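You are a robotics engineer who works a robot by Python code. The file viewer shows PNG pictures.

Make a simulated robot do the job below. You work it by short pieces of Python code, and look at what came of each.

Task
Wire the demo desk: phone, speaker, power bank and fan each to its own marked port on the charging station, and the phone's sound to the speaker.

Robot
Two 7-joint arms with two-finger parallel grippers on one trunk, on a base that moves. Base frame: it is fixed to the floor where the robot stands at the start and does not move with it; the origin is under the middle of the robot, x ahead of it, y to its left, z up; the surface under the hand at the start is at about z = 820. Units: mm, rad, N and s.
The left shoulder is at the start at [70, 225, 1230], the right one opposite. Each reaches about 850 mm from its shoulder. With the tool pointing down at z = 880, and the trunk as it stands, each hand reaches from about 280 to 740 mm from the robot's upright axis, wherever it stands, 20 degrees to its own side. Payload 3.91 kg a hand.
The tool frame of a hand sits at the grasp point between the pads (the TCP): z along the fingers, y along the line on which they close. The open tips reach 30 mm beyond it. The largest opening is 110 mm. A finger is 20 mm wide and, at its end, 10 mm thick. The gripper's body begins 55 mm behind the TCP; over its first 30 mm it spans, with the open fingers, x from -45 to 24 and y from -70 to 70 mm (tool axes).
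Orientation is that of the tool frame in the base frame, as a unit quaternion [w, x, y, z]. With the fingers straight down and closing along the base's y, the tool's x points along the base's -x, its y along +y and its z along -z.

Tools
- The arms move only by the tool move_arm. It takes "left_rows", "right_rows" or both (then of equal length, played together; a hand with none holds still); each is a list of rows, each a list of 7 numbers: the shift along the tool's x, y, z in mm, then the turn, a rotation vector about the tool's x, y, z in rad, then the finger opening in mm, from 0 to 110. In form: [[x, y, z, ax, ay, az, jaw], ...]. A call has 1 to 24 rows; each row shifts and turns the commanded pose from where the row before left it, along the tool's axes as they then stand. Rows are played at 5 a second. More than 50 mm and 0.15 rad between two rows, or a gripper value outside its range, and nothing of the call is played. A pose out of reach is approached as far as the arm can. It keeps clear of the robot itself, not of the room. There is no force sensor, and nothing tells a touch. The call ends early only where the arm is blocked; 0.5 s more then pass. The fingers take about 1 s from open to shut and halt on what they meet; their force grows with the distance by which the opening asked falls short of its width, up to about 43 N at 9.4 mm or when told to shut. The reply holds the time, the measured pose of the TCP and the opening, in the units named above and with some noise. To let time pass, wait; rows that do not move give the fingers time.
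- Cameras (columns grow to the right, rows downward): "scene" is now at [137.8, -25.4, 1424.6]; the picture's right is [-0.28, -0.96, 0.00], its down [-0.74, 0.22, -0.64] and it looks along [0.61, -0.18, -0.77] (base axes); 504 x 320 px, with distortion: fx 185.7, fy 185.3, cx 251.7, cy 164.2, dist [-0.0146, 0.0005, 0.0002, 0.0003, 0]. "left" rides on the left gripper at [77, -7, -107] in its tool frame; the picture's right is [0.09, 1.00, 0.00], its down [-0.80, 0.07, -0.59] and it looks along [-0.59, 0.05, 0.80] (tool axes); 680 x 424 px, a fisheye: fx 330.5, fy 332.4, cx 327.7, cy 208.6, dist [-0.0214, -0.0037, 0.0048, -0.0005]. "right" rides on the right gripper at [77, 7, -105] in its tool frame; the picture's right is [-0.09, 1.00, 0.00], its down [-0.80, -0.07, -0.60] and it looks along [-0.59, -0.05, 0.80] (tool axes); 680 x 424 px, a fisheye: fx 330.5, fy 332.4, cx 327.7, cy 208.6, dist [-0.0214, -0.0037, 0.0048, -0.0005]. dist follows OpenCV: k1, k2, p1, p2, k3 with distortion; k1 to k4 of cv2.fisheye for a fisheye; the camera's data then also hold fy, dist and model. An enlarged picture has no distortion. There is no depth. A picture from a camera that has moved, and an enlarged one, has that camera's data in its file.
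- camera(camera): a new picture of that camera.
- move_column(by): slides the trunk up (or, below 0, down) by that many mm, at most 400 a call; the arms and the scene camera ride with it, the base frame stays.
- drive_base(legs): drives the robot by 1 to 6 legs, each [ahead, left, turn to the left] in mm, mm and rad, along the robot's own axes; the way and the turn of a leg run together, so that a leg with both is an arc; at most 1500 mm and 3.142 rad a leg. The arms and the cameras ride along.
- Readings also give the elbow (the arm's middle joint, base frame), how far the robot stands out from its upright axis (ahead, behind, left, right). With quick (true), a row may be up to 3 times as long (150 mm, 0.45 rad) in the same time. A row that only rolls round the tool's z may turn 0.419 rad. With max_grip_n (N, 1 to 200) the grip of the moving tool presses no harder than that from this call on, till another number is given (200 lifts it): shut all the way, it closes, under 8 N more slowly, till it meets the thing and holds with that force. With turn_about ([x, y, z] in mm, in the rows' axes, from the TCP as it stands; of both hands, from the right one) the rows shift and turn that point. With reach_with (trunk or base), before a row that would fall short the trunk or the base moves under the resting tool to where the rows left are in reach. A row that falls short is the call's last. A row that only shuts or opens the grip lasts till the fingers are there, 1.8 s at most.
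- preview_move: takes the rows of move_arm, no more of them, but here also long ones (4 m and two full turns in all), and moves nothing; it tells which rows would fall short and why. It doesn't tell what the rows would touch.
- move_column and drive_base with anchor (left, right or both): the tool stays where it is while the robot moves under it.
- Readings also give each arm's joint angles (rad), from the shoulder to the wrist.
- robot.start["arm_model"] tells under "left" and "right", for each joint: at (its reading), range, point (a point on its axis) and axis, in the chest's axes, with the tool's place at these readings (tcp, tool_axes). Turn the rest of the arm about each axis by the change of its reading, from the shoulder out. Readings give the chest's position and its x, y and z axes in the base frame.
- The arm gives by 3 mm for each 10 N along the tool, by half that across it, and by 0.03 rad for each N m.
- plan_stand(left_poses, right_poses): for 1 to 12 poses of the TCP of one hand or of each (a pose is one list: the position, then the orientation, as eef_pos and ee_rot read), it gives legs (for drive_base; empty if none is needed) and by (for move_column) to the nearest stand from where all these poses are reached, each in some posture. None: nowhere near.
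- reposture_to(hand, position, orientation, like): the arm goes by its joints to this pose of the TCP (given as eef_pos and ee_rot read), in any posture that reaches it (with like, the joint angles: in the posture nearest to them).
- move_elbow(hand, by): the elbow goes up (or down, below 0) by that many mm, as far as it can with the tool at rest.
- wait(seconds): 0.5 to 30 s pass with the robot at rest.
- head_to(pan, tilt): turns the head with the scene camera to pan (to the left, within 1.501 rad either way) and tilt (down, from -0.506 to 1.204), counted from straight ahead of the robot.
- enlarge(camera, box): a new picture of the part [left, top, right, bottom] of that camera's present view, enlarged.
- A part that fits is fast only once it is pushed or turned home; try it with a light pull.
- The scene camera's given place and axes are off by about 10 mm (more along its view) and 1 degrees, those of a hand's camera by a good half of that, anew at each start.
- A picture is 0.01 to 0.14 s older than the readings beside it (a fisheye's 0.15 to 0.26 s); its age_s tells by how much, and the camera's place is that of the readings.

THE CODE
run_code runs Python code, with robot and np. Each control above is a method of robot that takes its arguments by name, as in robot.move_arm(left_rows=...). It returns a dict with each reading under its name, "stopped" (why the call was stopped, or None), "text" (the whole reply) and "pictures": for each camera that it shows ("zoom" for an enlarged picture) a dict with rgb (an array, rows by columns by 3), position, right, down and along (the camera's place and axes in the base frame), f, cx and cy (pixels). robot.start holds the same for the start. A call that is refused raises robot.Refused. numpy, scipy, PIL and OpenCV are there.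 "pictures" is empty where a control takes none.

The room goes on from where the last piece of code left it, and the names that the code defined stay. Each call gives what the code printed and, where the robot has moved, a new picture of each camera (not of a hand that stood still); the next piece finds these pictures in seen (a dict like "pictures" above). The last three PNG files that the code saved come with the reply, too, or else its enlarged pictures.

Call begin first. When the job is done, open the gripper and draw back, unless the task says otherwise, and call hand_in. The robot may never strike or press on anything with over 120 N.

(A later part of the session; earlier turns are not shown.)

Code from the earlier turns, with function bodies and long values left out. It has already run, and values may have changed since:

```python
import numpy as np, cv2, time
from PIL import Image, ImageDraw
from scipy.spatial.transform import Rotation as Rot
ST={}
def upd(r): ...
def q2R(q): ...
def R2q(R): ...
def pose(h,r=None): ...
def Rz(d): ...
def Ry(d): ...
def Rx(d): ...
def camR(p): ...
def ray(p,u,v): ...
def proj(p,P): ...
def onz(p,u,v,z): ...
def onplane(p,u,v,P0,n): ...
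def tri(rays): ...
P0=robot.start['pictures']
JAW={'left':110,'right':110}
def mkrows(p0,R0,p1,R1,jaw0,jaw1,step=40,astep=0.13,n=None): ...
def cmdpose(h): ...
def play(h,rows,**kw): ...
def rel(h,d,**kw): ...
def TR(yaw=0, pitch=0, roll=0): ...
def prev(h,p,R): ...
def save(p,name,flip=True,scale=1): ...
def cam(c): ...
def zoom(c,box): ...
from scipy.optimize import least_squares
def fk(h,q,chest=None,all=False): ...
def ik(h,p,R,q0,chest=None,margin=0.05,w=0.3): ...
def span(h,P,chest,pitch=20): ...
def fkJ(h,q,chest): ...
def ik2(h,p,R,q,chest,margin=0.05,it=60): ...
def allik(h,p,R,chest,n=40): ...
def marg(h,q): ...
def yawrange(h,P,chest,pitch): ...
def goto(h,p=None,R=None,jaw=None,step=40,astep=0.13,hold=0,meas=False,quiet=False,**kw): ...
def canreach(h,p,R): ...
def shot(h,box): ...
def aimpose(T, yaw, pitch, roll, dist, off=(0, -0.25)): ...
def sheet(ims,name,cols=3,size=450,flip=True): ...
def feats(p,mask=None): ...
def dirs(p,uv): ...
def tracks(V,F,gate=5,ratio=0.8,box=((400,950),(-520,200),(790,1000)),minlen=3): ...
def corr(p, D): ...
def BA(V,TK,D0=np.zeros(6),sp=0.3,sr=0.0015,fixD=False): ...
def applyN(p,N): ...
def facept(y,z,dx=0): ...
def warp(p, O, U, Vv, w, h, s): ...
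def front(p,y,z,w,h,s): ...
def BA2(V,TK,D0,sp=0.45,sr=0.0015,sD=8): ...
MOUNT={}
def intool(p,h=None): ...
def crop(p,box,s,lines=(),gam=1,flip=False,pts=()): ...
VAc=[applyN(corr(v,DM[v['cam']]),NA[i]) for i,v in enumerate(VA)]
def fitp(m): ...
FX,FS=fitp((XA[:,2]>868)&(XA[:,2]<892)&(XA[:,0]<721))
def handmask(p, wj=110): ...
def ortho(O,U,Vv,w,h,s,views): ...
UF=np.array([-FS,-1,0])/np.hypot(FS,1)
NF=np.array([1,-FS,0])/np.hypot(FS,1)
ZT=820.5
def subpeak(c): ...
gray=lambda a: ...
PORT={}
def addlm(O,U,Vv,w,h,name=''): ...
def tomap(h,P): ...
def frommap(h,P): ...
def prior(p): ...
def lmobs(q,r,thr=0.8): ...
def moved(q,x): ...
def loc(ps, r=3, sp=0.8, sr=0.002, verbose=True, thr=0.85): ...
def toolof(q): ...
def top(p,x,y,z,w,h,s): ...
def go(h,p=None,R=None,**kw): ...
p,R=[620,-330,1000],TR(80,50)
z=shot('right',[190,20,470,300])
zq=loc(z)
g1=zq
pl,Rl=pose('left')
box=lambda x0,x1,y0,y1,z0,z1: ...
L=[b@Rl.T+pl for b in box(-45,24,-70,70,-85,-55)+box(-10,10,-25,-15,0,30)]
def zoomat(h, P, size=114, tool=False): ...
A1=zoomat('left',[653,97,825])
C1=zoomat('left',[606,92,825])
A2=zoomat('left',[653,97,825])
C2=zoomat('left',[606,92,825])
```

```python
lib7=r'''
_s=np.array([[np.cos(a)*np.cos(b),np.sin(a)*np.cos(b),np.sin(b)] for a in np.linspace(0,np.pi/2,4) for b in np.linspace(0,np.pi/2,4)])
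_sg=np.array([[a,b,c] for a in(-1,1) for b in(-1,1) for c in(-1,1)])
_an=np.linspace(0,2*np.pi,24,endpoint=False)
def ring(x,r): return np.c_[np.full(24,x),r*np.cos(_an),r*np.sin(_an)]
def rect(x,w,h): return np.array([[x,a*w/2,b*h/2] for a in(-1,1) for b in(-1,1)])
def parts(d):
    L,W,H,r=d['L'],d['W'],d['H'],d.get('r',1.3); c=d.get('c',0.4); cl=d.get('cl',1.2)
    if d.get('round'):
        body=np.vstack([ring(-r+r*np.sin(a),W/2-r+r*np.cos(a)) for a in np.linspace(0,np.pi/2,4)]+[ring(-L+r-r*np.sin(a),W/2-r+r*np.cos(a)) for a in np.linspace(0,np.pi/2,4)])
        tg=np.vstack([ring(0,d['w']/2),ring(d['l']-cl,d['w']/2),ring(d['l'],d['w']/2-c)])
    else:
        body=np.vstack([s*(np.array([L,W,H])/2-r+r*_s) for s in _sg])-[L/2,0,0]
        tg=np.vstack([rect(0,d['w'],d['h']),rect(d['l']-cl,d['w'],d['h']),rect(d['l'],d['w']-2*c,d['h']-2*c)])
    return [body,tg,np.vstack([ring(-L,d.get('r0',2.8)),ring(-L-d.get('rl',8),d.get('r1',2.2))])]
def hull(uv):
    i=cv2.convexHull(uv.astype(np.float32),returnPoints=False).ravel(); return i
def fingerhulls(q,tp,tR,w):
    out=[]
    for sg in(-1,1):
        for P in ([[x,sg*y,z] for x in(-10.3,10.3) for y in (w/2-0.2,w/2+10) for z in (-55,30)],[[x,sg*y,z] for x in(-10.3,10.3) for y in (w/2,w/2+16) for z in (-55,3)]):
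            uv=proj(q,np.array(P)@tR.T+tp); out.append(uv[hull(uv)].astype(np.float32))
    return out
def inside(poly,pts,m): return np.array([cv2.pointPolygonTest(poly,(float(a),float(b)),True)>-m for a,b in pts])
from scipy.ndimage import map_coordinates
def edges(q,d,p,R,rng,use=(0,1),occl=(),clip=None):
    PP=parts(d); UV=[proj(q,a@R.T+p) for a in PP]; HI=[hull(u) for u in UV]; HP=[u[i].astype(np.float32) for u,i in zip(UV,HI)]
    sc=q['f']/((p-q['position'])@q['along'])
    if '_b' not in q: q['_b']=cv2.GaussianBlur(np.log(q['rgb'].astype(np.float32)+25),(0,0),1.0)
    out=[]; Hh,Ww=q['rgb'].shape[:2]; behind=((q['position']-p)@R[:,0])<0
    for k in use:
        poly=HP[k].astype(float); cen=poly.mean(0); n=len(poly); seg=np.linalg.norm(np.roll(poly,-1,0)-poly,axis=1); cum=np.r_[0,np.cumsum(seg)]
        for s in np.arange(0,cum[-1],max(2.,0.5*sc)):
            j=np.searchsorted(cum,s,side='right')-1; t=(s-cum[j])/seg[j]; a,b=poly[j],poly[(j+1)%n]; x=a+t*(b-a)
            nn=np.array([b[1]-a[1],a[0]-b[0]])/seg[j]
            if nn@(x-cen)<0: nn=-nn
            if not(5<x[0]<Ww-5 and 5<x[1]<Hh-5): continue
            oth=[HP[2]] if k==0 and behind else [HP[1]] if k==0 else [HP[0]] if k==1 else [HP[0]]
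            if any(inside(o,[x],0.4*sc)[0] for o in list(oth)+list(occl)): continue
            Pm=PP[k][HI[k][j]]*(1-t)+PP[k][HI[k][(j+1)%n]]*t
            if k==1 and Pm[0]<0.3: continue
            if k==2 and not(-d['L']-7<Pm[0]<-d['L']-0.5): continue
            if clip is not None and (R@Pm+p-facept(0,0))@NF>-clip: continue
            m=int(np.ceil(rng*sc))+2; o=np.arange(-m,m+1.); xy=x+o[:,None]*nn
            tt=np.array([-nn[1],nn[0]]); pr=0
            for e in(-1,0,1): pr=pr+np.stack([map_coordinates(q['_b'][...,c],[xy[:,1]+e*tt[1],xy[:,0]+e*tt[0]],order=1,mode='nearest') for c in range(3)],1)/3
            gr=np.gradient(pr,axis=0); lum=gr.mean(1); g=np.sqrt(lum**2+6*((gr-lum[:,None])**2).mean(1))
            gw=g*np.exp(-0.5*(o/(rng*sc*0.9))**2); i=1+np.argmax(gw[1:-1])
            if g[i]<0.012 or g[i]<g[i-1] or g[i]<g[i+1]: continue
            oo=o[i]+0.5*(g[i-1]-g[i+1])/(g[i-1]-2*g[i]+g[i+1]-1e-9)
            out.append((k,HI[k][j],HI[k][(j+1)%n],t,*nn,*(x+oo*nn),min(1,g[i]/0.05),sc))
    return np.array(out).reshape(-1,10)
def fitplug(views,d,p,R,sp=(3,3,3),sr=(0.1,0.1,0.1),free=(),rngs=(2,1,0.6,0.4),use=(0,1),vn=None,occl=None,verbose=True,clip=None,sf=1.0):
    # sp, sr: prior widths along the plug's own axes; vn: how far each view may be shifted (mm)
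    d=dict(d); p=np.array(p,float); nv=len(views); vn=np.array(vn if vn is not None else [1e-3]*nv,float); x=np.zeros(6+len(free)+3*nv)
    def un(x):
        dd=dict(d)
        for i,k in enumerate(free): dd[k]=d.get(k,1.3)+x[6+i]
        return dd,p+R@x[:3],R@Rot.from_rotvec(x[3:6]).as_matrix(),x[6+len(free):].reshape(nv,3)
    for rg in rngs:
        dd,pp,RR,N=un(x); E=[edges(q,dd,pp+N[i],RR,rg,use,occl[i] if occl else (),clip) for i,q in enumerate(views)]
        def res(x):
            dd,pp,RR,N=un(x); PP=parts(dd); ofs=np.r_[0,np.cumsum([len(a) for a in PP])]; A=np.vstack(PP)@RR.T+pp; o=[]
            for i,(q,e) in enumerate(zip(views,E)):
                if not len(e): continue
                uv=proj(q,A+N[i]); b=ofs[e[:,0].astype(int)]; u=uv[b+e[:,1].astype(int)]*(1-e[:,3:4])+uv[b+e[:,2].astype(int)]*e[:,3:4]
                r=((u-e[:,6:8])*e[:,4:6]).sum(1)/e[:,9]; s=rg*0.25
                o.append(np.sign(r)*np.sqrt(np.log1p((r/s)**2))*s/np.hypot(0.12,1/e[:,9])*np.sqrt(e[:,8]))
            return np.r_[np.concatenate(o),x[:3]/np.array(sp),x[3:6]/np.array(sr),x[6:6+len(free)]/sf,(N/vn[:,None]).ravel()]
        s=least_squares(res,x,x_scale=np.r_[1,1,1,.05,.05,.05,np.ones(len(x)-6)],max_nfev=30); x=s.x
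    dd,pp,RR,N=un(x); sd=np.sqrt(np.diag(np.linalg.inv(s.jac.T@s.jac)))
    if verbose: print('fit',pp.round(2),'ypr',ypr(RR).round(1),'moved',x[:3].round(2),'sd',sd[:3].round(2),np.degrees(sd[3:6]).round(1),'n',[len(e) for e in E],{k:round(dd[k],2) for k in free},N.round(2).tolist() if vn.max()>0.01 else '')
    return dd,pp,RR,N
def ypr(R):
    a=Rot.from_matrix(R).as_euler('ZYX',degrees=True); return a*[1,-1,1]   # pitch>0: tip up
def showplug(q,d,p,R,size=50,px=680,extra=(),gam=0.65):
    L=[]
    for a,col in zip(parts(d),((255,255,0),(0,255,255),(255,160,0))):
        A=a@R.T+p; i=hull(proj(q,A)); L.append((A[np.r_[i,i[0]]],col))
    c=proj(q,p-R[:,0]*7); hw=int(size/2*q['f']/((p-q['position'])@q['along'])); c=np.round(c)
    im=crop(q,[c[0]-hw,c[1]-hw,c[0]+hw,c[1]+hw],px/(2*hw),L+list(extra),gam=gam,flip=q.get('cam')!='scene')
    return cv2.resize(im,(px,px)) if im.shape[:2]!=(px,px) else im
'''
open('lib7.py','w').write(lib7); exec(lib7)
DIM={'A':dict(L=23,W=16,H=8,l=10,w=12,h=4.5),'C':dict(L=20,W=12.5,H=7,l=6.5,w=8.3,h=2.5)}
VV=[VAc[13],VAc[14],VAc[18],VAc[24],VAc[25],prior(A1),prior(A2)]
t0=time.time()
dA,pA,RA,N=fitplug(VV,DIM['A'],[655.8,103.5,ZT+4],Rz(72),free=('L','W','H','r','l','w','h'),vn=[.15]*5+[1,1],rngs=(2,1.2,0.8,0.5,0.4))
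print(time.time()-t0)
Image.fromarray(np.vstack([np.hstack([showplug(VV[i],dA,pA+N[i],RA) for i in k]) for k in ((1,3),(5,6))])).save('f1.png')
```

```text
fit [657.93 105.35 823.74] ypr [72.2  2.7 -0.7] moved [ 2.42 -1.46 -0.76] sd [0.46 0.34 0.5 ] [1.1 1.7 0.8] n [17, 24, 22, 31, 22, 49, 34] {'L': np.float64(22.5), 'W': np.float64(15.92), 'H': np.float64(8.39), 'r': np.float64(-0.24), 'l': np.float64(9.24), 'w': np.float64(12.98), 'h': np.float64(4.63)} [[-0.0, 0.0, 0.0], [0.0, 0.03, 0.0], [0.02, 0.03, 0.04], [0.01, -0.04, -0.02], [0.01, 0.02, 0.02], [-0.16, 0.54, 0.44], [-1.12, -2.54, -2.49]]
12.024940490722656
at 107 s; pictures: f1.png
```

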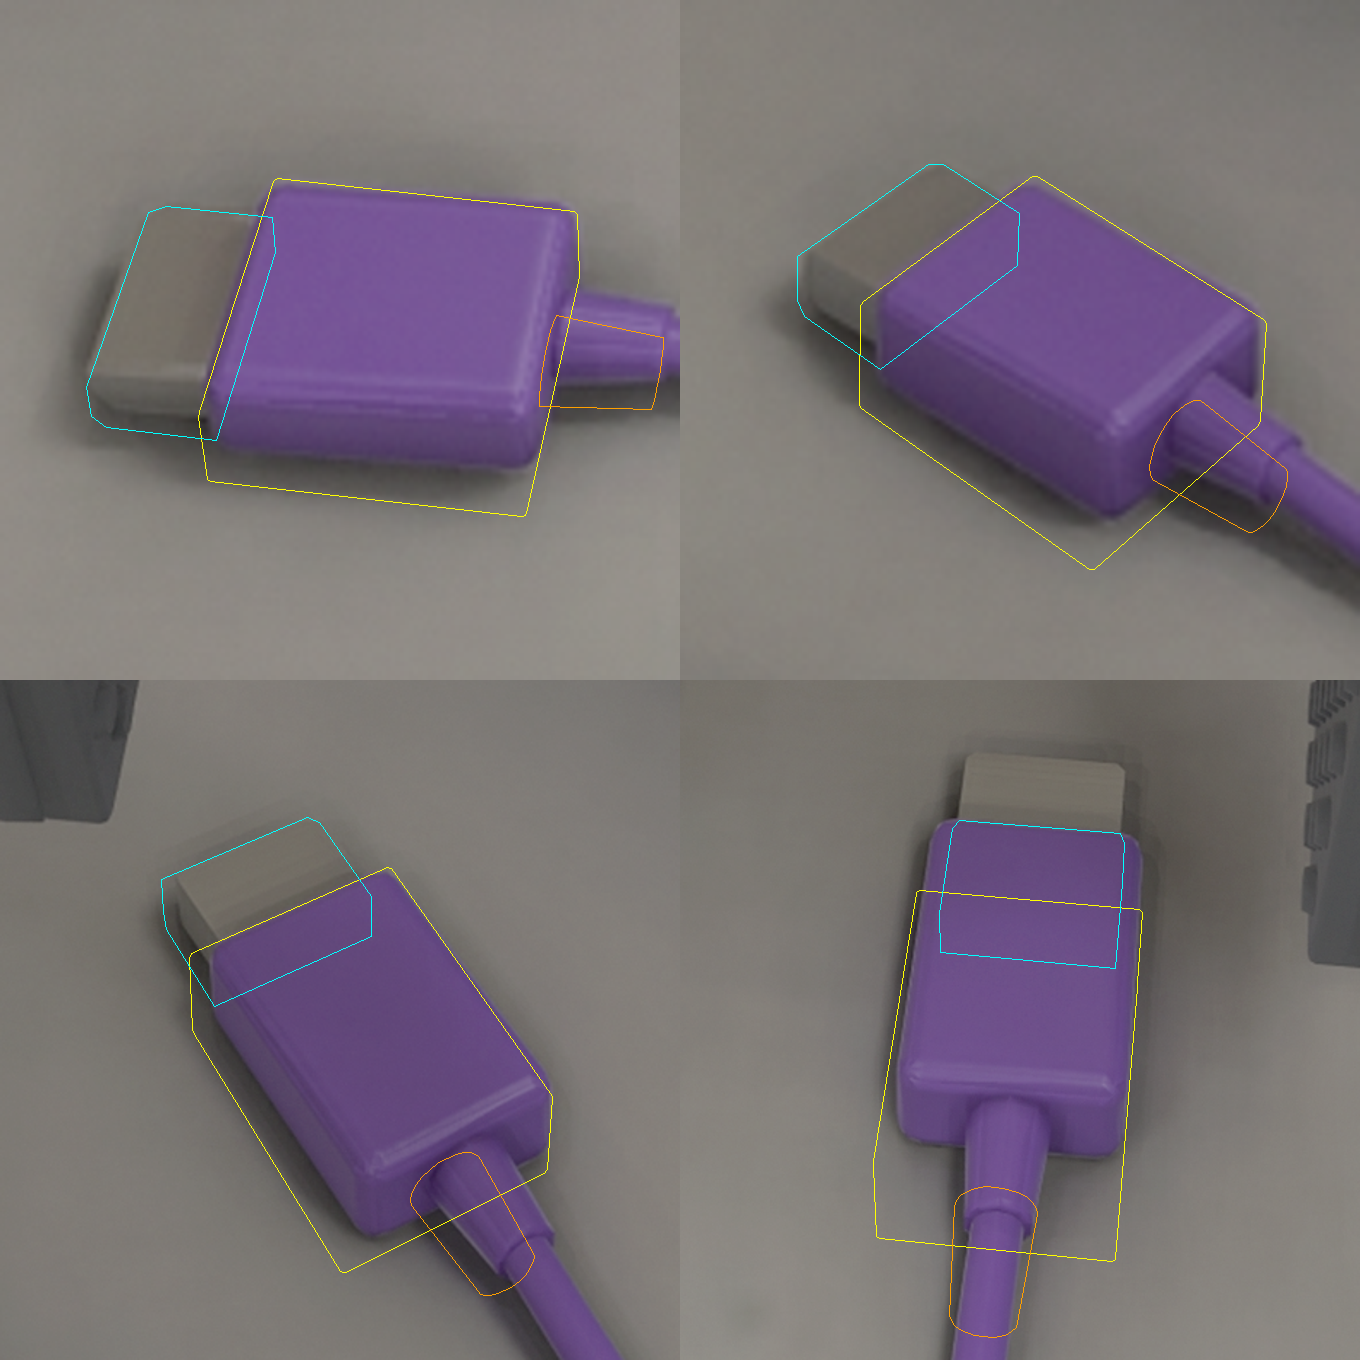

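```python
dA,pA,RA,N=fitplug(VV[:5],DIM['A'],[658.4,105.1,ZT+4],Rz(72.5),sp=(3,3,0.3),sr=(.01,.01,.1),use=(0,),rngs=(3,2,1))
dA,pA,RA,N=fitplug(VV,dA,pA,RA,sp=(3,3,1),sr=(.03,.03,.1),use=(0,),free=('L','W','H','r'),vn=[.15]*5+[1.5,1.5],rngs=(2.5,1.5,0.8,0.5))
VV2=[dict(v,position=v['position']-n) for v,n in zip(VV,N)]
dA,pA,RA,N=fitplug(VV2,dA,pA,RA,sp=(1,1,1),sr=(.03,.03,.1),use=(0,1,2),free=('L','W','H','r','l','w','h','r0','r1') if 0 else ('L','W','H','r','l','w','h'),vn=[.15]*5+[.5,.5],rngs=(0.8,0.5,0.4))
Image.fromarray(np.vstack([np.hstack([showplug(VV2[i],dA,pA+N[i],RA) for i in k]) for k in ((1,3),(5,6))])).save('f1.png')
```

```text
fit [658.46 105.77 824.35] ypr [73.4  0.8  0.5] moved [ 0.66  0.14 -0.15] sd [0.11 0.14 0.18] [0.5 0.4 0.5] n [59, 97, 60, 55, 28] {} 
fit [658.57 105.87 824.57] ypr [72.9 -0.2 -0.4] moved [ 0.13 -0.07  0.22] sd [0.2  0.19 0.31] [0.4 0.4 0.1] n [89, 113, 88, 92, 71, 140, 138] {'L': np.float64(23.86), 'W': np.float64(15.47), 'H': np.float64(8.35), 'r': np.float64(1.8)} [[-0.01, -0.02, -0.01], [0.06, -0.02, 0.03], [-0.01, 0.07, 0.04], [-0.05, -0.02, -0.07], [0.01, -0.02, -0.0], [-0.12, 0.26, 0.61], [-0.3, 1.11, 1.16]]
fit [658.54 105.86 824.65] ypr [72.9 -0.2 -0.5] moved [-0.03  0.03  0.07] sd [0.19 0.17 0.28] [0.3 0.2 0.1] n [122, 149, 106, 114, 87, 161, 186] {'L': np.float64(23.88), 'W': np.float64(15.47), 'H': np.float64(8.35), 'r': np.float64(1.82), 'l': np.float64(10.09), 'w': np.float64(11.97), 'h': np.float64(4.22)} [[0.01, 0.0, 0.01], [0.0, 0.02, 0.01], [-0.0, 0.01, 0.01], [-0.02, -0.01, -0.03], [0.01, -0.01, -0.0], [-0.03, -0.04, 0.04], [0.03, -0.03, -0.0]]
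at 107 s; pictures: f1.png
```

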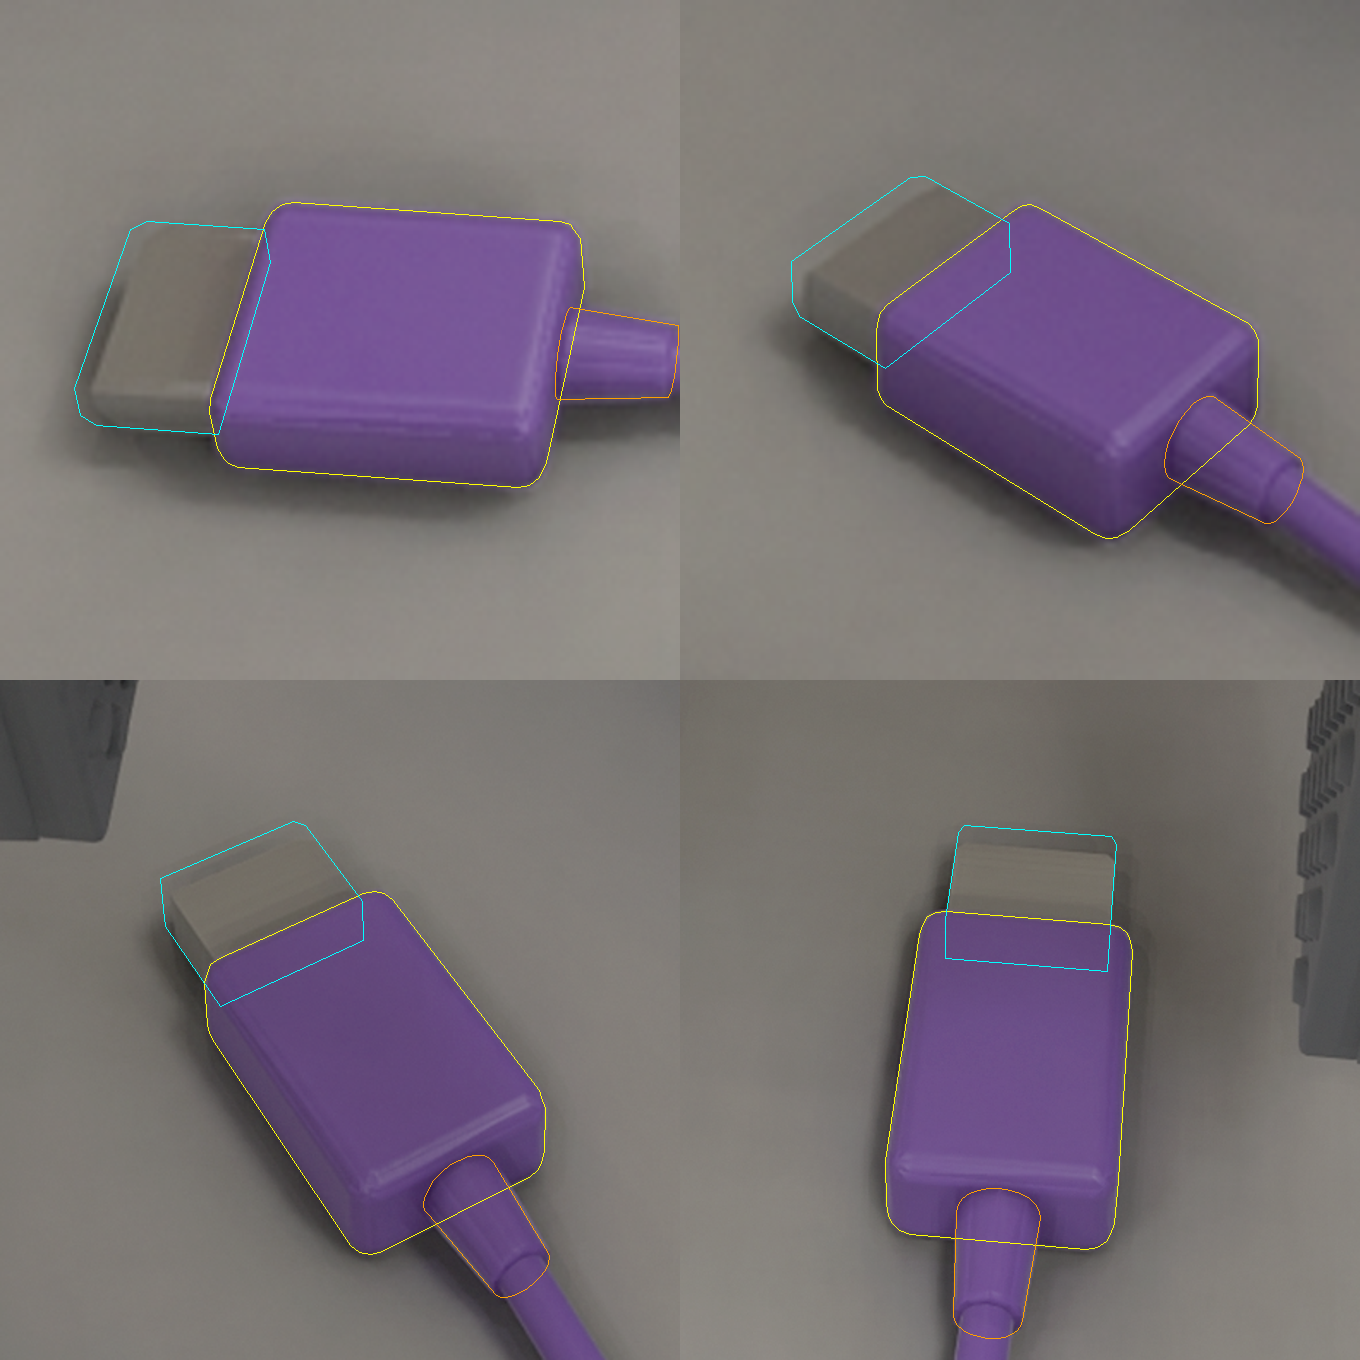

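```python
dA['l']=8.8; dA['h']=4.5
dA,pA,RA,N=fitplug(VV2,dA,pA,RA,sp=(1,1,1),sr=(.03,.03,.1),use=(0,1),free=('L','W','H','r','l','w'),vn=[.15]*5+[.5,.5],rngs=(0.6,0.4,0.3))
DIM['A']={k:float(v) for k,v in dA.items()}
ims=[showplug(VV2[i],dA,pA+N[i],RA) for i in (1,6)]
VC=[VAc[13],VAc[24],VAc[25],prior(C1),prior(C2)]
dC,pC,RC,N=fitplug(VC[:3],dict(DIM['C'],r=1.6,L=21),[611.5,102.5,ZT+3.5],Rz(65),sp=(3,3,0.3),sr=(.01,.01,.1),use=(0,),rngs=(3,2,1))
dC,pC,RC,N=fitplug(VC,dC,pC,RC,sp=(3,3,1),sr=(.03,.03,.1),use=(0,),free=('L','W','H','r'),vn=[.15]*3+[1.5,1.5],rngs=(2.5,1.5,0.8,0.5))
VC2=[dict(v,position=v['position']-n) for v,n in zip(VC,N)]
dC['l']=6
dC,pC,RC,N=fitplug(VC2,dC,pC,RC,sp=(1,1,1),sr=(.03,.03,.1),use=(0,1),free=('L','W','H','r','l','w'),vn=[.15]*3+[.5,.5],rngs=(0.8,0.5,0.4))
ims+=[showplug(VC2[i],dC,pC+N[i],RC) for i in (1,4)]
Image.fromarray(np.vstack([np.hstack(ims[:2]),np.hstack(ims[2:])])).save('f1.png')
```

```text
fit [658.57 105.87 824.59] ypr [72.8 -0.3 -0.4] moved [ 0.02 -0.02 -0.06] sd [0.19 0.17 0.28] [0.3 0.3 0.1] n [107, 133, 112, 119, 88, 169, 173] {'L': np.float64(23.87), 'W': np.float64(15.47), 'H': np.float64(8.37), 'r': np.float64(1.82), 'l': np.float64(8.15), 'w': np.float64(11.95)} [[0.0, -0.0, 0.0], [0.01, -0.0, 0.0], [0.0, 0.02, 0.02], [-0.01, -0.01, -0.02], [0.0, -0.0, 0.0], [-0.01, -0.01, 0.02], [0.01, -0.02, -0.02]]
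fit [612.57 103.5  824.  ] ypr [66.7  0.4 -0.2] moved [ 1.36 -0.55  0.  ] sd [0.15 0.11 0.21] [0.6 0.5 0.4] n [68, 78, 25] {} 
fit [612.41 103.42 824.18] ypr [66.  -1.3 -0.1] moved [-0.13  0.12  0.18] sd [0.34 0.2  0.49] [0.5 0.4 0.1] n [92, 99, 64, 121, 118] {'L': np.float64(21.96), 'W': np.float64(12.0), 'H': np.float64(7.74), 'r': np.float64(1.82)} [[-0.01, -0.03, -0.01], [-0.05, 0.01, -0.03], [0.06, 0.0, 0.03], [0.08, 0.3, 0.57], [-0.27, 1.58, 0.72]]
fit [612.42 103.42 824.16] ypr [66.  -1.4  0.1] moved [-0.   -0.   -0.02] sd [0.28 0.15 0.38] [0.5 0.3 0.1] n [105, 120, 73, 146, 142] {'L': np.float64(21.97), 'W': np.float64(11.99), 'H': np.float64(7.75), 'r': np.float64(1.82), 'l': np.float64(6.16), 'w': np.float64(8.17)} [[-0.0, 0.0, 0.0], [-0.01, -0.01, -0.01], [0.01, 0.0, 0.01], [-0.01, -0.0, 0.03], [-0.01, 0.01, 0.01]]
at 107 s; pictures: f1.png
```

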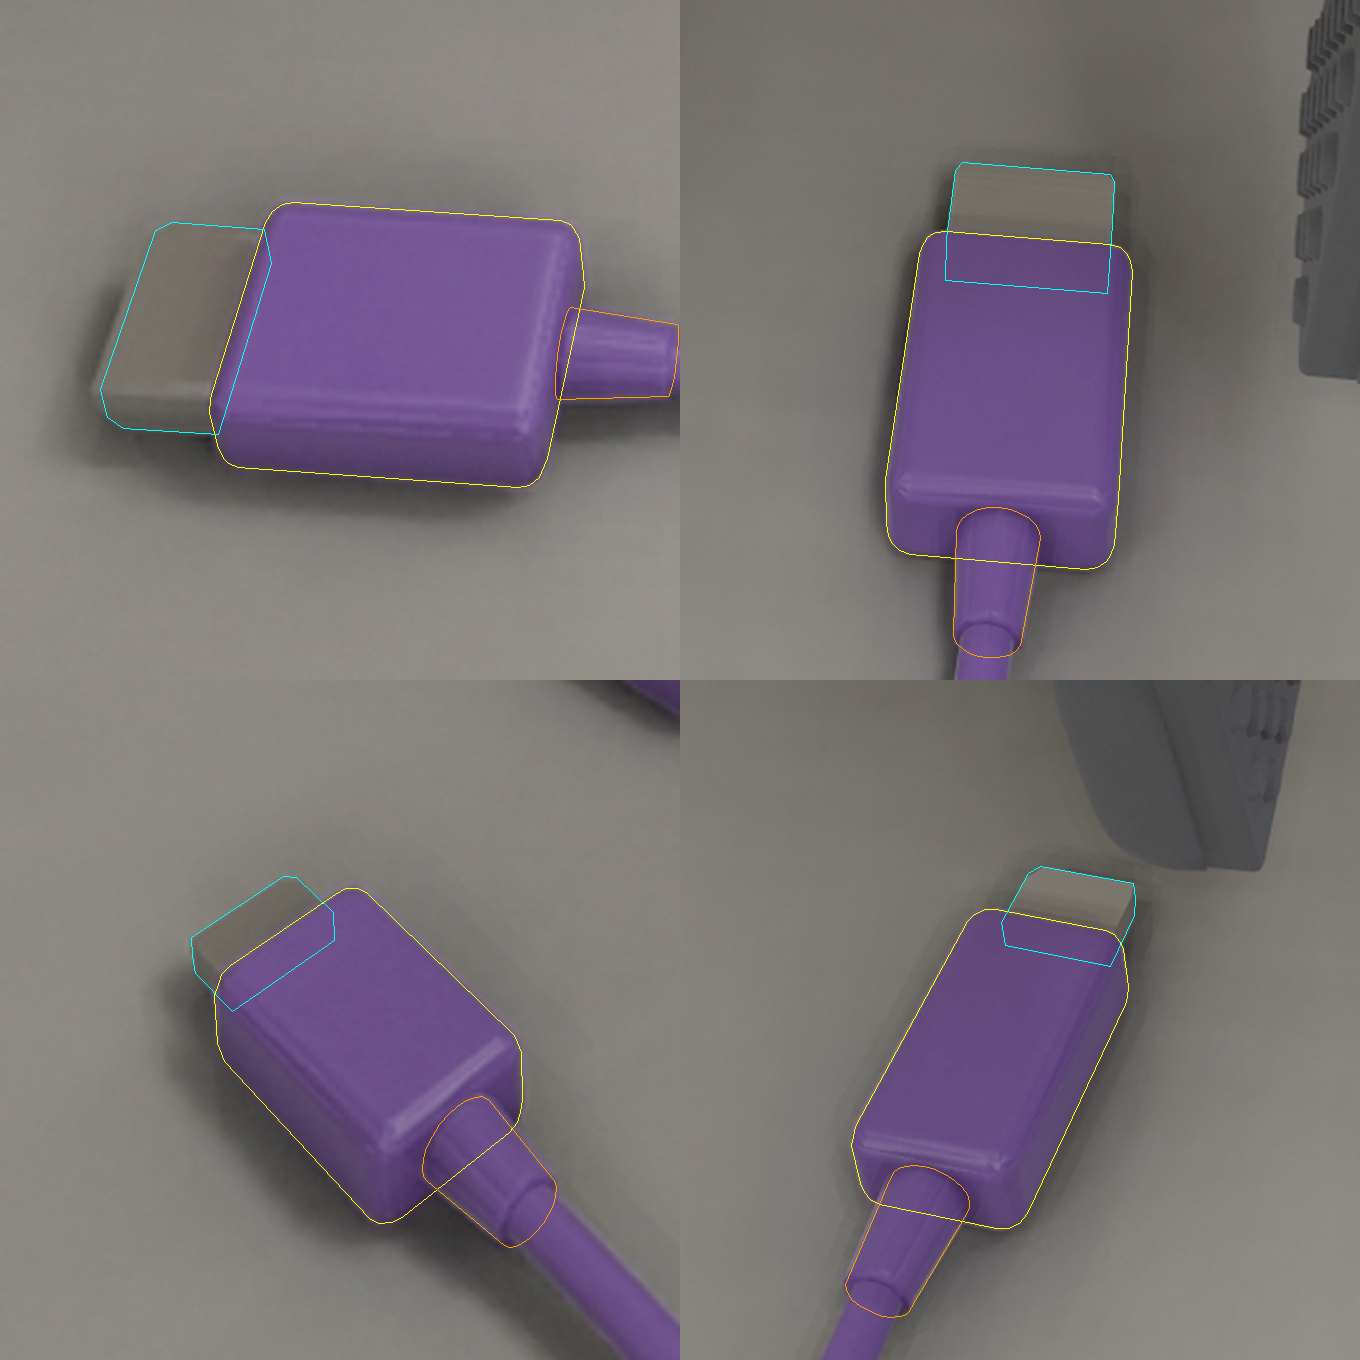

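```python
DIM['A']=dict(L=23.9,W=15.5,H=8.3,r=1.8,l=9,w=12,h=4.5,c=0.6,cl=1.0,rl=8.4)
DIM['C']=dict(L=22,W=12,H=7.6,r=1.8,l=6.8,w=8.25,h=2.5,c=0.5,cl=1.0,rl=8.4)
lib8=r'''
def grasppose(p,yaw,pitch,back=3.5,clear=0.7,zt=None):
    t=np.radians(pitch); ax=Rz(yaw)[:,0]; P=np.array(p,float)-ax*(back+30*np.sin(t)+10*np.cos(t))
    P[2]=(ZT if zt is None else zt)+clear+30*np.cos(t)+10*np.sin(t); return P,TR(yaw,pitch)
def seeplug(h,d,p,R,sp=(2,2,1),sr=(.02,.02,.08),rngs=(2,1.2,0.7,0.4),use=(0,),size=114):
    z=zoomat(h,np.array(p)-R[:,0]*8,size); q=prior(z); tp,tR=toolof(q)
    _,pp,RR,_=fitplug([q],d,p,R,sp=sp,sr=sr,rngs=rngs,use=use,occl=[fingerhulls(q,tp,tR,ST[h+'_width'])])
    return q,pp,RR,tp,tR
def padlines(tp,tR,w):
    return [(np.array([[10,s*w/2,0],[10,s*w/2,30],[-10,s*w/2,30],[-10,s*w/2,0]])@tR.T+tp,(0,255,0)) for s in(-1,1)]
def nudge(h,dp,dR=None,**kw):
    p0,R0=cmdpose(h); return go(h,p0+dp,R0 if dR is None else dR@R0,**kw)
'''
open('lib8.py','w').write(lib8); exec(lib8)
h='left'; d=DIM['A']; PIT=12
gp,gR=grasppose(pA+[-0.3,1.1,1.2],72.8,PIT,zt=ZT+1.2)
go(h,gp+[0,0,12],gR,jaw=30,hold=2)
go(h,gp+[0,0,4],gR,hold=2)
q,pp,RR,tp,tR=seeplug(h,d,pA+[-0.3,1.1,1.2],RA)
gp2,gR2=grasppose(pp,ypr(RR)[0],PIT,zt=pp[2]-d['H']/2)
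print('to go',gp2-tp,np.degrees(Rot.from_matrix(gR2@tR.T).as_rotvec()))
s=zoomat('right',pp); sq=prior(s)
Image.fromarray(np.hstack([showplug(q,d,pp,RR,size=56,extra=padlines(tp,tR,30)),showplug(sq,d,pp,RR,size=70,extra=padlines(tp,tR,30))])).save('f1.png')
```

```text
left at [650.8  86.2 865.1] err [-1.695 -2.128 -0.724] rot err [-0.19  0.    0.36] w 30.2 t 107.6
left at [651.   88.5 857.4] err [-1.495  0.172 -0.424] rot err [-0.1   0.07  0.37] w 30.2 t 108.3
fit [659.23 106.54 825.71] ypr [72.8 -0.2 -0.4] moved [-0.13 -1.04 -0.09] sd [0.26 0.03 0.25] [0.4 0.4 0.1] n [137] {} 
to go [ 2.616 -0.131 -3.716] [ 0.171  0.151 -0.279]
at 108 s; pictures: scene, left, f1.png
```

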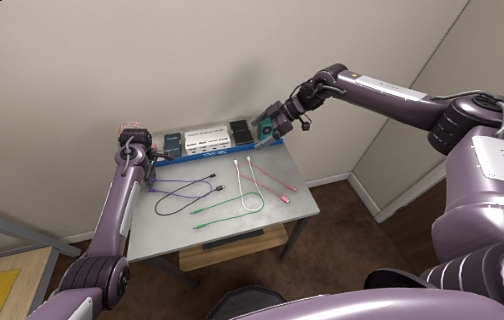

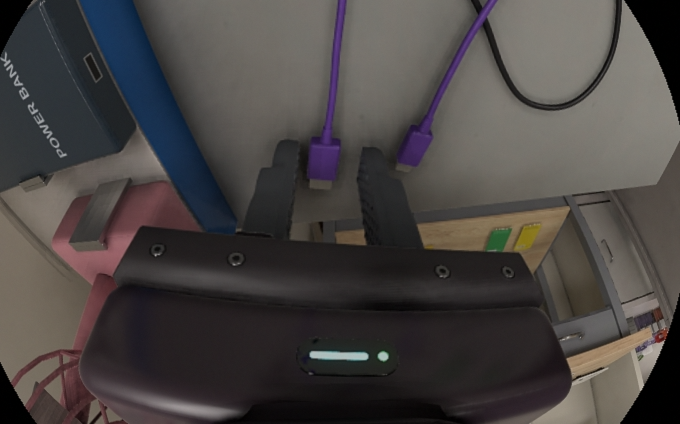

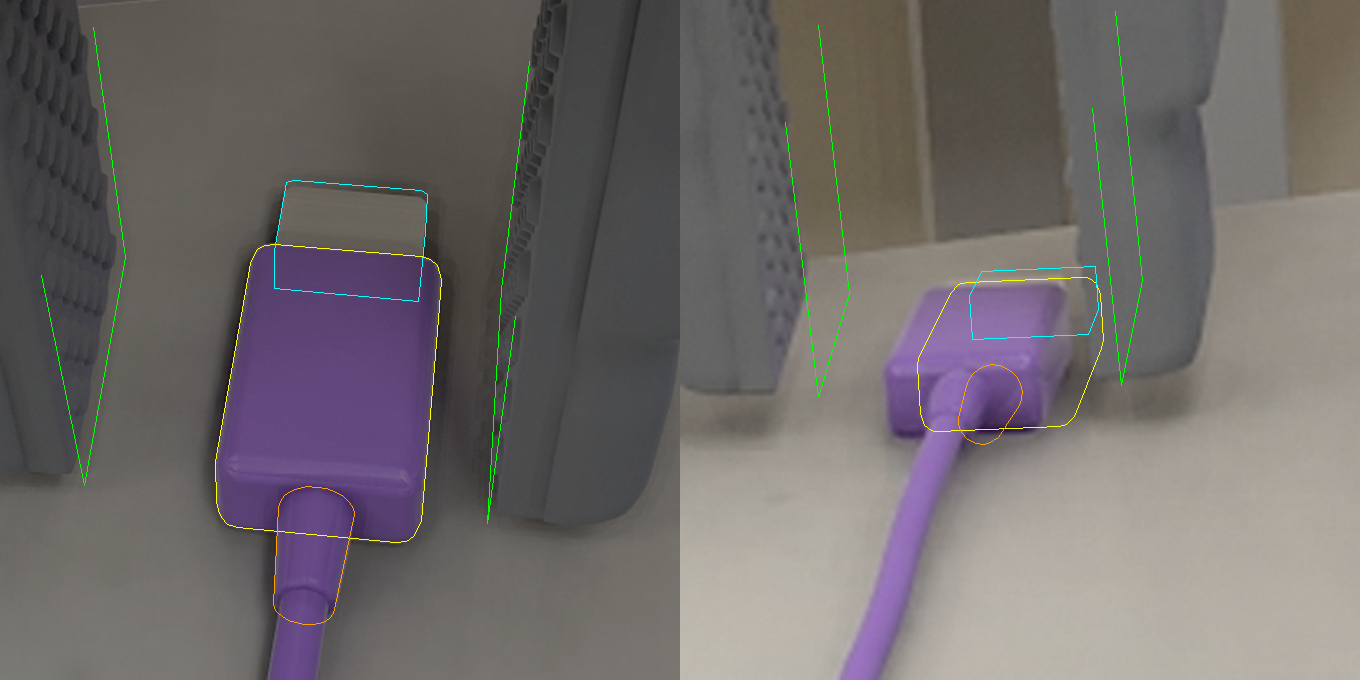

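```python
nudge(h,gp2-tp+[0,0,-0.2],hold=2)
q,pp,RR,tp,tR=seeplug(h,d,pp,RR)
gp2,gR2=grasppose(pp,ypr(RR)[0],PIT,zt=pp[2]-d['H']/2); print('to go',gp2-tp)
inT0=(tR.T@(pp-tp),tR.T@RR); print('in tool',inT0[0])
go(h,jaw=0,hold=2)
q1,pp1,RR1,tp,tR=seeplug(h,d,pp,RR,sr=(.05,.05,.08)); print('in tool',tR.T@(pp1-tp),ypr(TR(0,PIT)@tR.T@RR1))
s=prior(zoomat('right',pp)); ims=[showplug(q1,d,pp1,RR1),showplug(s,d,pp1,RR1,size=70)]
inT=(tR.T@(pp1-tp),tR.T@RR1)
rel(h,[0,0,20],hold=2)
def seeheld(h,d,inT,sp=(.7,.5,.7),sr=(.03,.05,.03),rngs=(1.2,0.7,0.4),use=(0,)):
    z=zoomat(h,inT[0]-inT[1][:,0]*8,tool=True); q=intool(z)
    _,pp,RR,_=fitplug([q],d,inT[0],inT[1],sp=sp,sr=sr,rngs=rngs,use=use,verbose=False)
    print('held',pp.round(2),'ypr rel',ypr(TR(0,PIT)@RR).round(1)); return q,(pp,RR),z
q2,inT2,_=seeheld(h,d,inT)
s=prior(zoomat('right',pp+[0,0,20])); ims+=[showplug(q2,d,*inT2),showplug(s,d,pp1+[0,0,20],RR1,size=70)]
Image.fromarray(np.vstack([np.hstack(ims[:2]),np.hstack(ims[2:])])).save('f1.png')
```

```text
left at [654.4  87.7 852.9] err [-0.712 -0.497 -1.007] rot err [-0.02 -0.02  0.27] w 30.2 t 109.0
fit [659.14 106.21 825.18] ypr [72.9 -0.1 -0.2] moved [-0.34 -0.01 -0.53] sd [0.25 0.04 0.24] [0.5 0.4 0.1] n [132] {} 
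to go [-0.567 -0.564 -0.146]
in tool [-12.623   0.386  31.389]
left at [653.7  87.1 854.7] err [-1.412 -1.097  0.793] rot err [0.06 0.04 0.37] w 14.3 t 110.4
fit [658.68 105.46 824.87] ypr [73.3 -0.4  0.5] moved [-0.84  0.22 -0.3 ] sd [0.86 0.5  0.82] [1.8 1.  1.7] n [39] {} 
in tool [-13.053   0.199  32.134] [ 0.201 -0.288  0.676]
left at [654.8  86.7 872.1] err [-0.312 -1.497 -1.807] rot err [0.06 0.04 0.37] w 14.3 t 111.1
held [-13.51   0.56  32.84] ypr rel [1.4 0.3 1.8]
at 111 s; pictures: scene, left, f1.png
```

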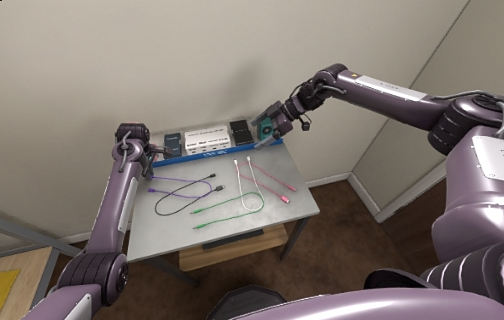

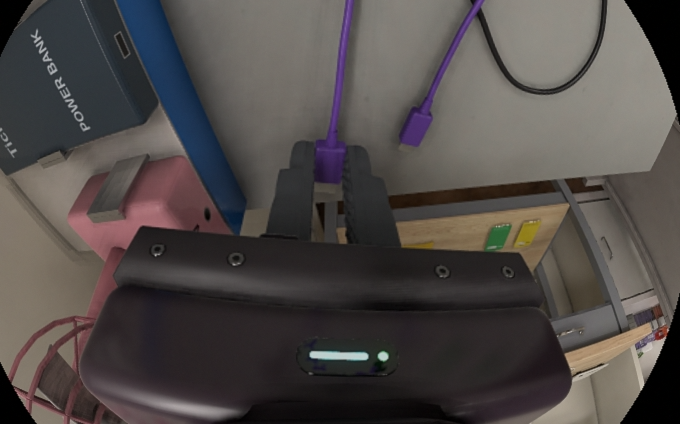

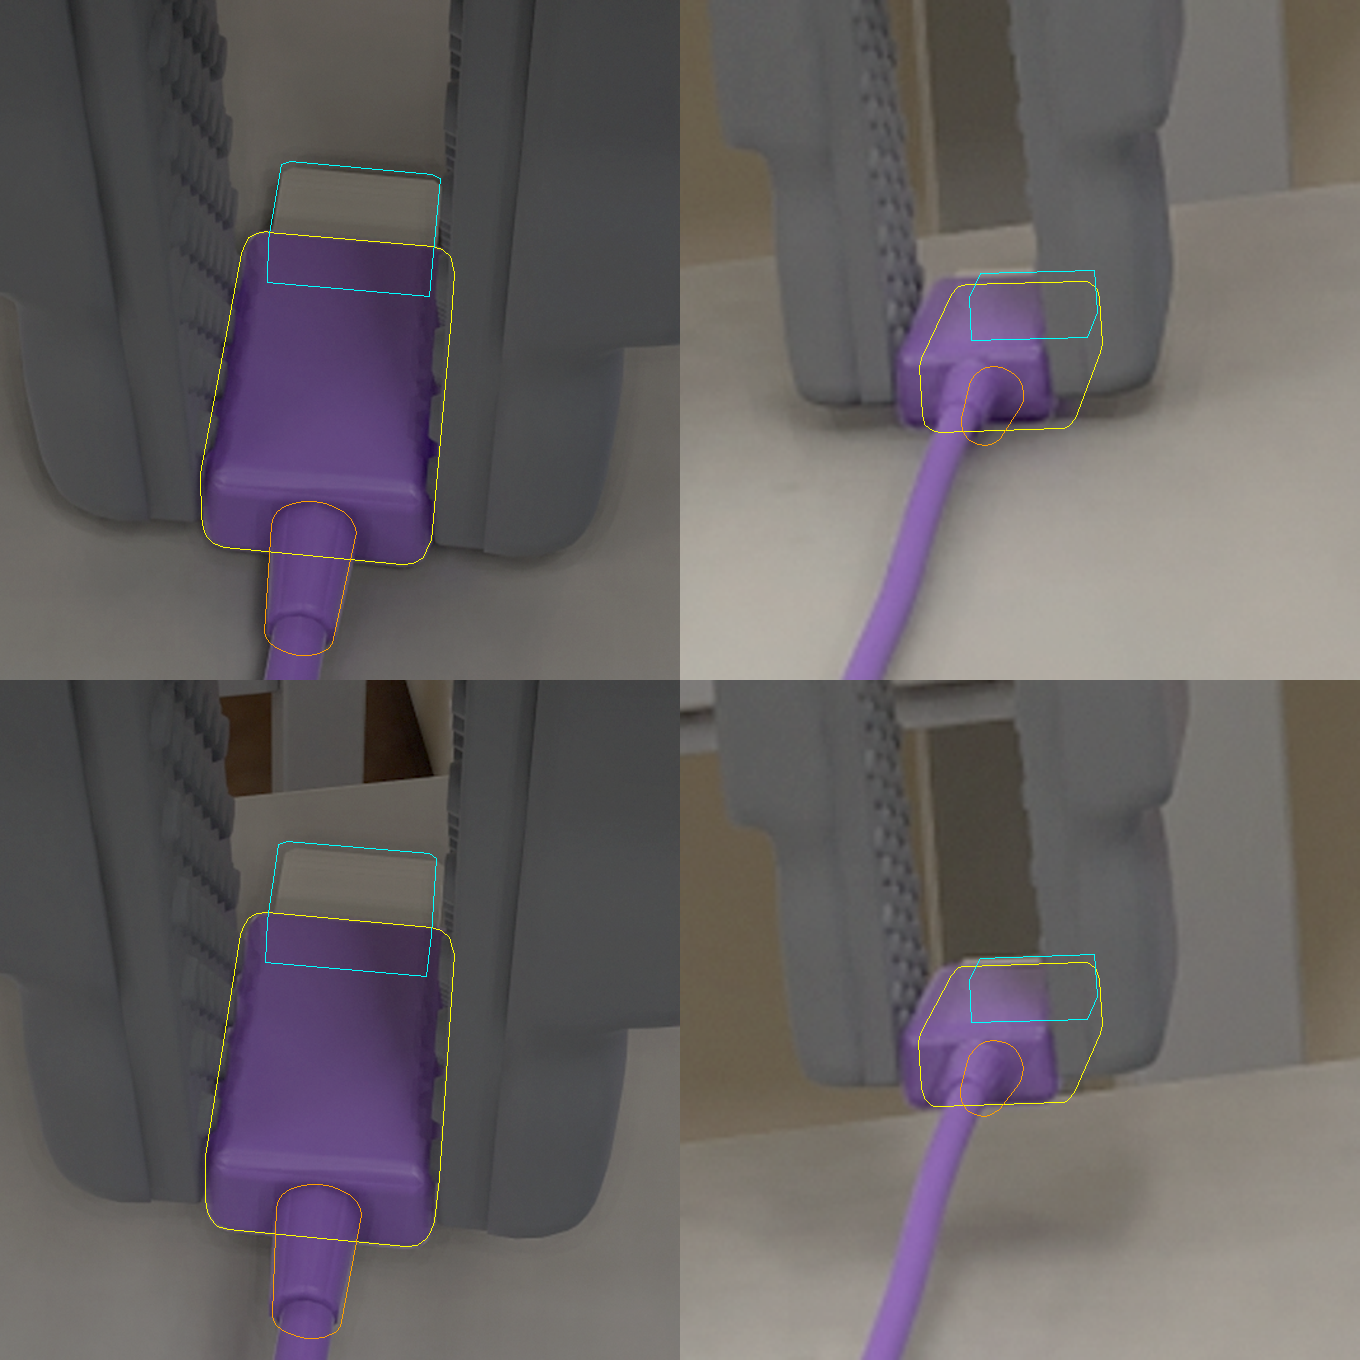

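```python
YAW=-np.degrees(np.arctan(FS)); RP=Rz(YAW)
def portpose(port,inT,gap,d,dy=0,dz=0,R=None):
    # tool pose that puts the tongue's tip 'gap' mm in front of the port
    tR=(RP@inT[1].T) if R is None else R
    tip=inT[0]+inT[1][:,0]*d['l']
    return PORT[port]-NF*gap-UF*dy+[0,0,dz]-tR@tip,tR
inT=(np.array([-13.05,0.2,32.1]),TR(0,PIT).T)
go(h,[640,30,900],TR(45,PIT),step=25,astep=0.1)
p1,R1=portpose('sBANK',inT,20,d); print(p1)
go(h,p1+[-15,30,0],TR(10,PIT),step=25,astep=0.1)
go(h,p1,R1,step=20,hold=3)
print(ST['left_joint angles'])
```

```text
left at [638.4  28.  900.8] err [-1.6 -2.   0.8] rot err [0.16 0.13 0.31] w 14.3 t 112.5
[667.356 -82.283 897.95 ]
left at [651.2 -54.8 898.7] err [-1.156 -2.517  0.75 ] rot err [-0.46 -0.14 -0.02] w 14.3 t 114.5
left at [666.  -85.3 899.7] err [-1.356 -3.017  1.75 ] rot err [-0.02  0.18  0.36] w 14.3 t 115.7
[0.695, -0.148, -0.229, 1.114, -0.37, -1.618, 0.627]
at 116 s; pictures: scene, left
```

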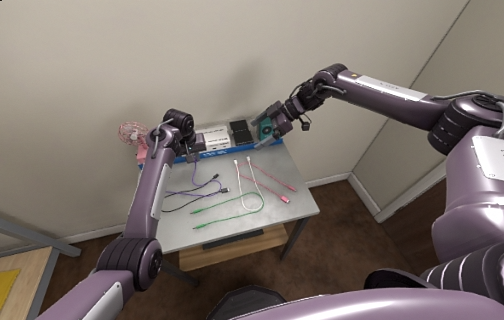

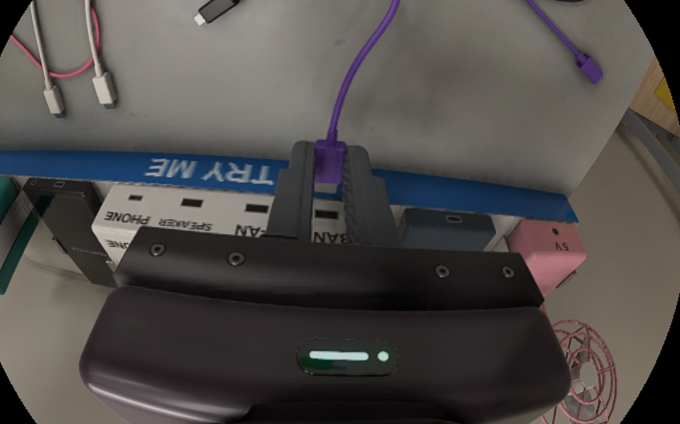

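```python
def campose(h,C,yaw,pitch):
    R=TR(yaw,pitch); return np.array(C,float)-R@MOUNT[h][0],R
go('right',jaw=0)
p,R=campose('right',[622,-340,938],90,45); print(p)
go('right',p,R,hold=3)
lib9=r'''
def heldocc(q,d,p,R):
    # the plug's long sides are hidden by, or sunk in, the pads
    out=[]
    for s in(-1,1):
        P=np.array([[x,s*y,z] for x in(-d['L']+2.5,-2.5) for y in (d['W']/2-0.9,d['W']/2+3) for z in(-d['H']/2,d['H']/2)])@R.T+p
        uv=proj(q,P); out.append(uv[hull(uv)].astype(np.float32))
    return out
def look(h,port,d,inT,side=True,big=300,sp=(.8,.5,.8),sr=(.015,.04,.015),rngs=(1.5,0.8,0.5,0.35),use=(0,1,2),wide=True,name='f1.png',clip=None):
    o='right' if h=='left' else 'left'
    zs=[zoomat(h,inT[0]+inT[1][:,0]*2,tool=True)]
    if wide: zs.append(shot(h,[330-big/2,30,330+big/2,30+big]))
    qs=loc(zs,sp=1.2,sr=0.003); q=qs[0]; tp,tR=toolof(q); p,R=tp+tR@inT[0],tR@inT[1]; w=ST[h+'_width']
    views=[q]; occl=[heldocc(q,d,p,R)+fingerhulls(q,tp,tR,w)[0 if h=='left' else 2:][:2]]; vn=[1e-3]
    if side:
        s=loc([zoomat(o,PORT[port]-NF*10)],sp=2,sr=0.003,r=4)[0]; views.append(s); vn.append(0.1)
        fh=fingerhulls(s,tp,tR,w); occl.append(fh[:2] if (s['position']-tp)@tR[:,1]<0 else fh[2:])
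    _,pp,RR,N=fitplug(views,d,p,R,sp=sp,sr=sr,rngs=rngs,use=use,occl=occl,vn=vn,clip=clip,verbose=False)
    tip=pp+RR[:,0]*d['l']; e=tip-PORT[port]; err=np.array([e@NF,-e@UF,e[2]])
    new=(tR.T@(pp-tp),tR.T@RR)
    print('tip-port (in,left,up)',err.round(2),'plug ypr',(ypr(RR)-[YAW,0,0]).round(1),'in tool',new[0].round(2),ypr(TR(0,PIT)@new[1]).round(1),'tcp-read',(tp-pose(h)[0]).round(1))
    if d.get('round'): hole=ring(0,d['w']/2+0.65); hole=np.vstack([hole,hole[:1]])
    else: hole=rect(0,d['w']+1.3,d['h']+1.3)[[0,1,3,2,0]]
    ex=[(hole@RP.T+PORT[port],(255,0,0))]
    if name: Image.fromarray(np.hstack([showplug(v,d,pp+N[i],RR,size=56,extra=ex) for i,v in enumerate(views)])).save(name)
    return dict(err=err,inT=new,p=pp,R=RR,tp=tp,tR=tR,views=views)
'''
open('lib9.py','w').write(lib9); exec(lib9)
K=look(h,'sBANK',d,inT)
sheet(K['views'],'f2.png',cols=2,size=680)
```

```text
right at [ 618.7 -329.8 1000.1] err [-1.3  0.2  0.1] rot err [ 0.13 -0.14  0.09] w 0.0 t 117.9
[ 632.551 -195.692  915.107]
right at [ 631.9 -193.1  913.5] err [-0.651  2.592 -1.607] rot err [ 0.18  0.11 -0.04] w 0.0 t 119.8
loc left n 11 shift [ 0.19  0.13 -0.6 ] rot deg [-0.17  0.06 -0.  ] rms 0.94 sd [0.11 0.11 0.09]
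loc right n 12 shift [ 0.99 -1.12 -1.42] rot deg [-0.29 -0.15 -0.  ] rms 0.77 sd [0.44 0.75 0.33]
tip-port (in,left,up) [-20.65  -2.61  -0.06] plug ypr [ 0.9 -1.9  0.7] in tool [-12.88   0.2   32.35] [ 0.6 -1.6  0.8] tcp-read [ 0.9 -0.2 -1.2]
at 120 s; pictures: scene, right, f1.png, f2.png
```

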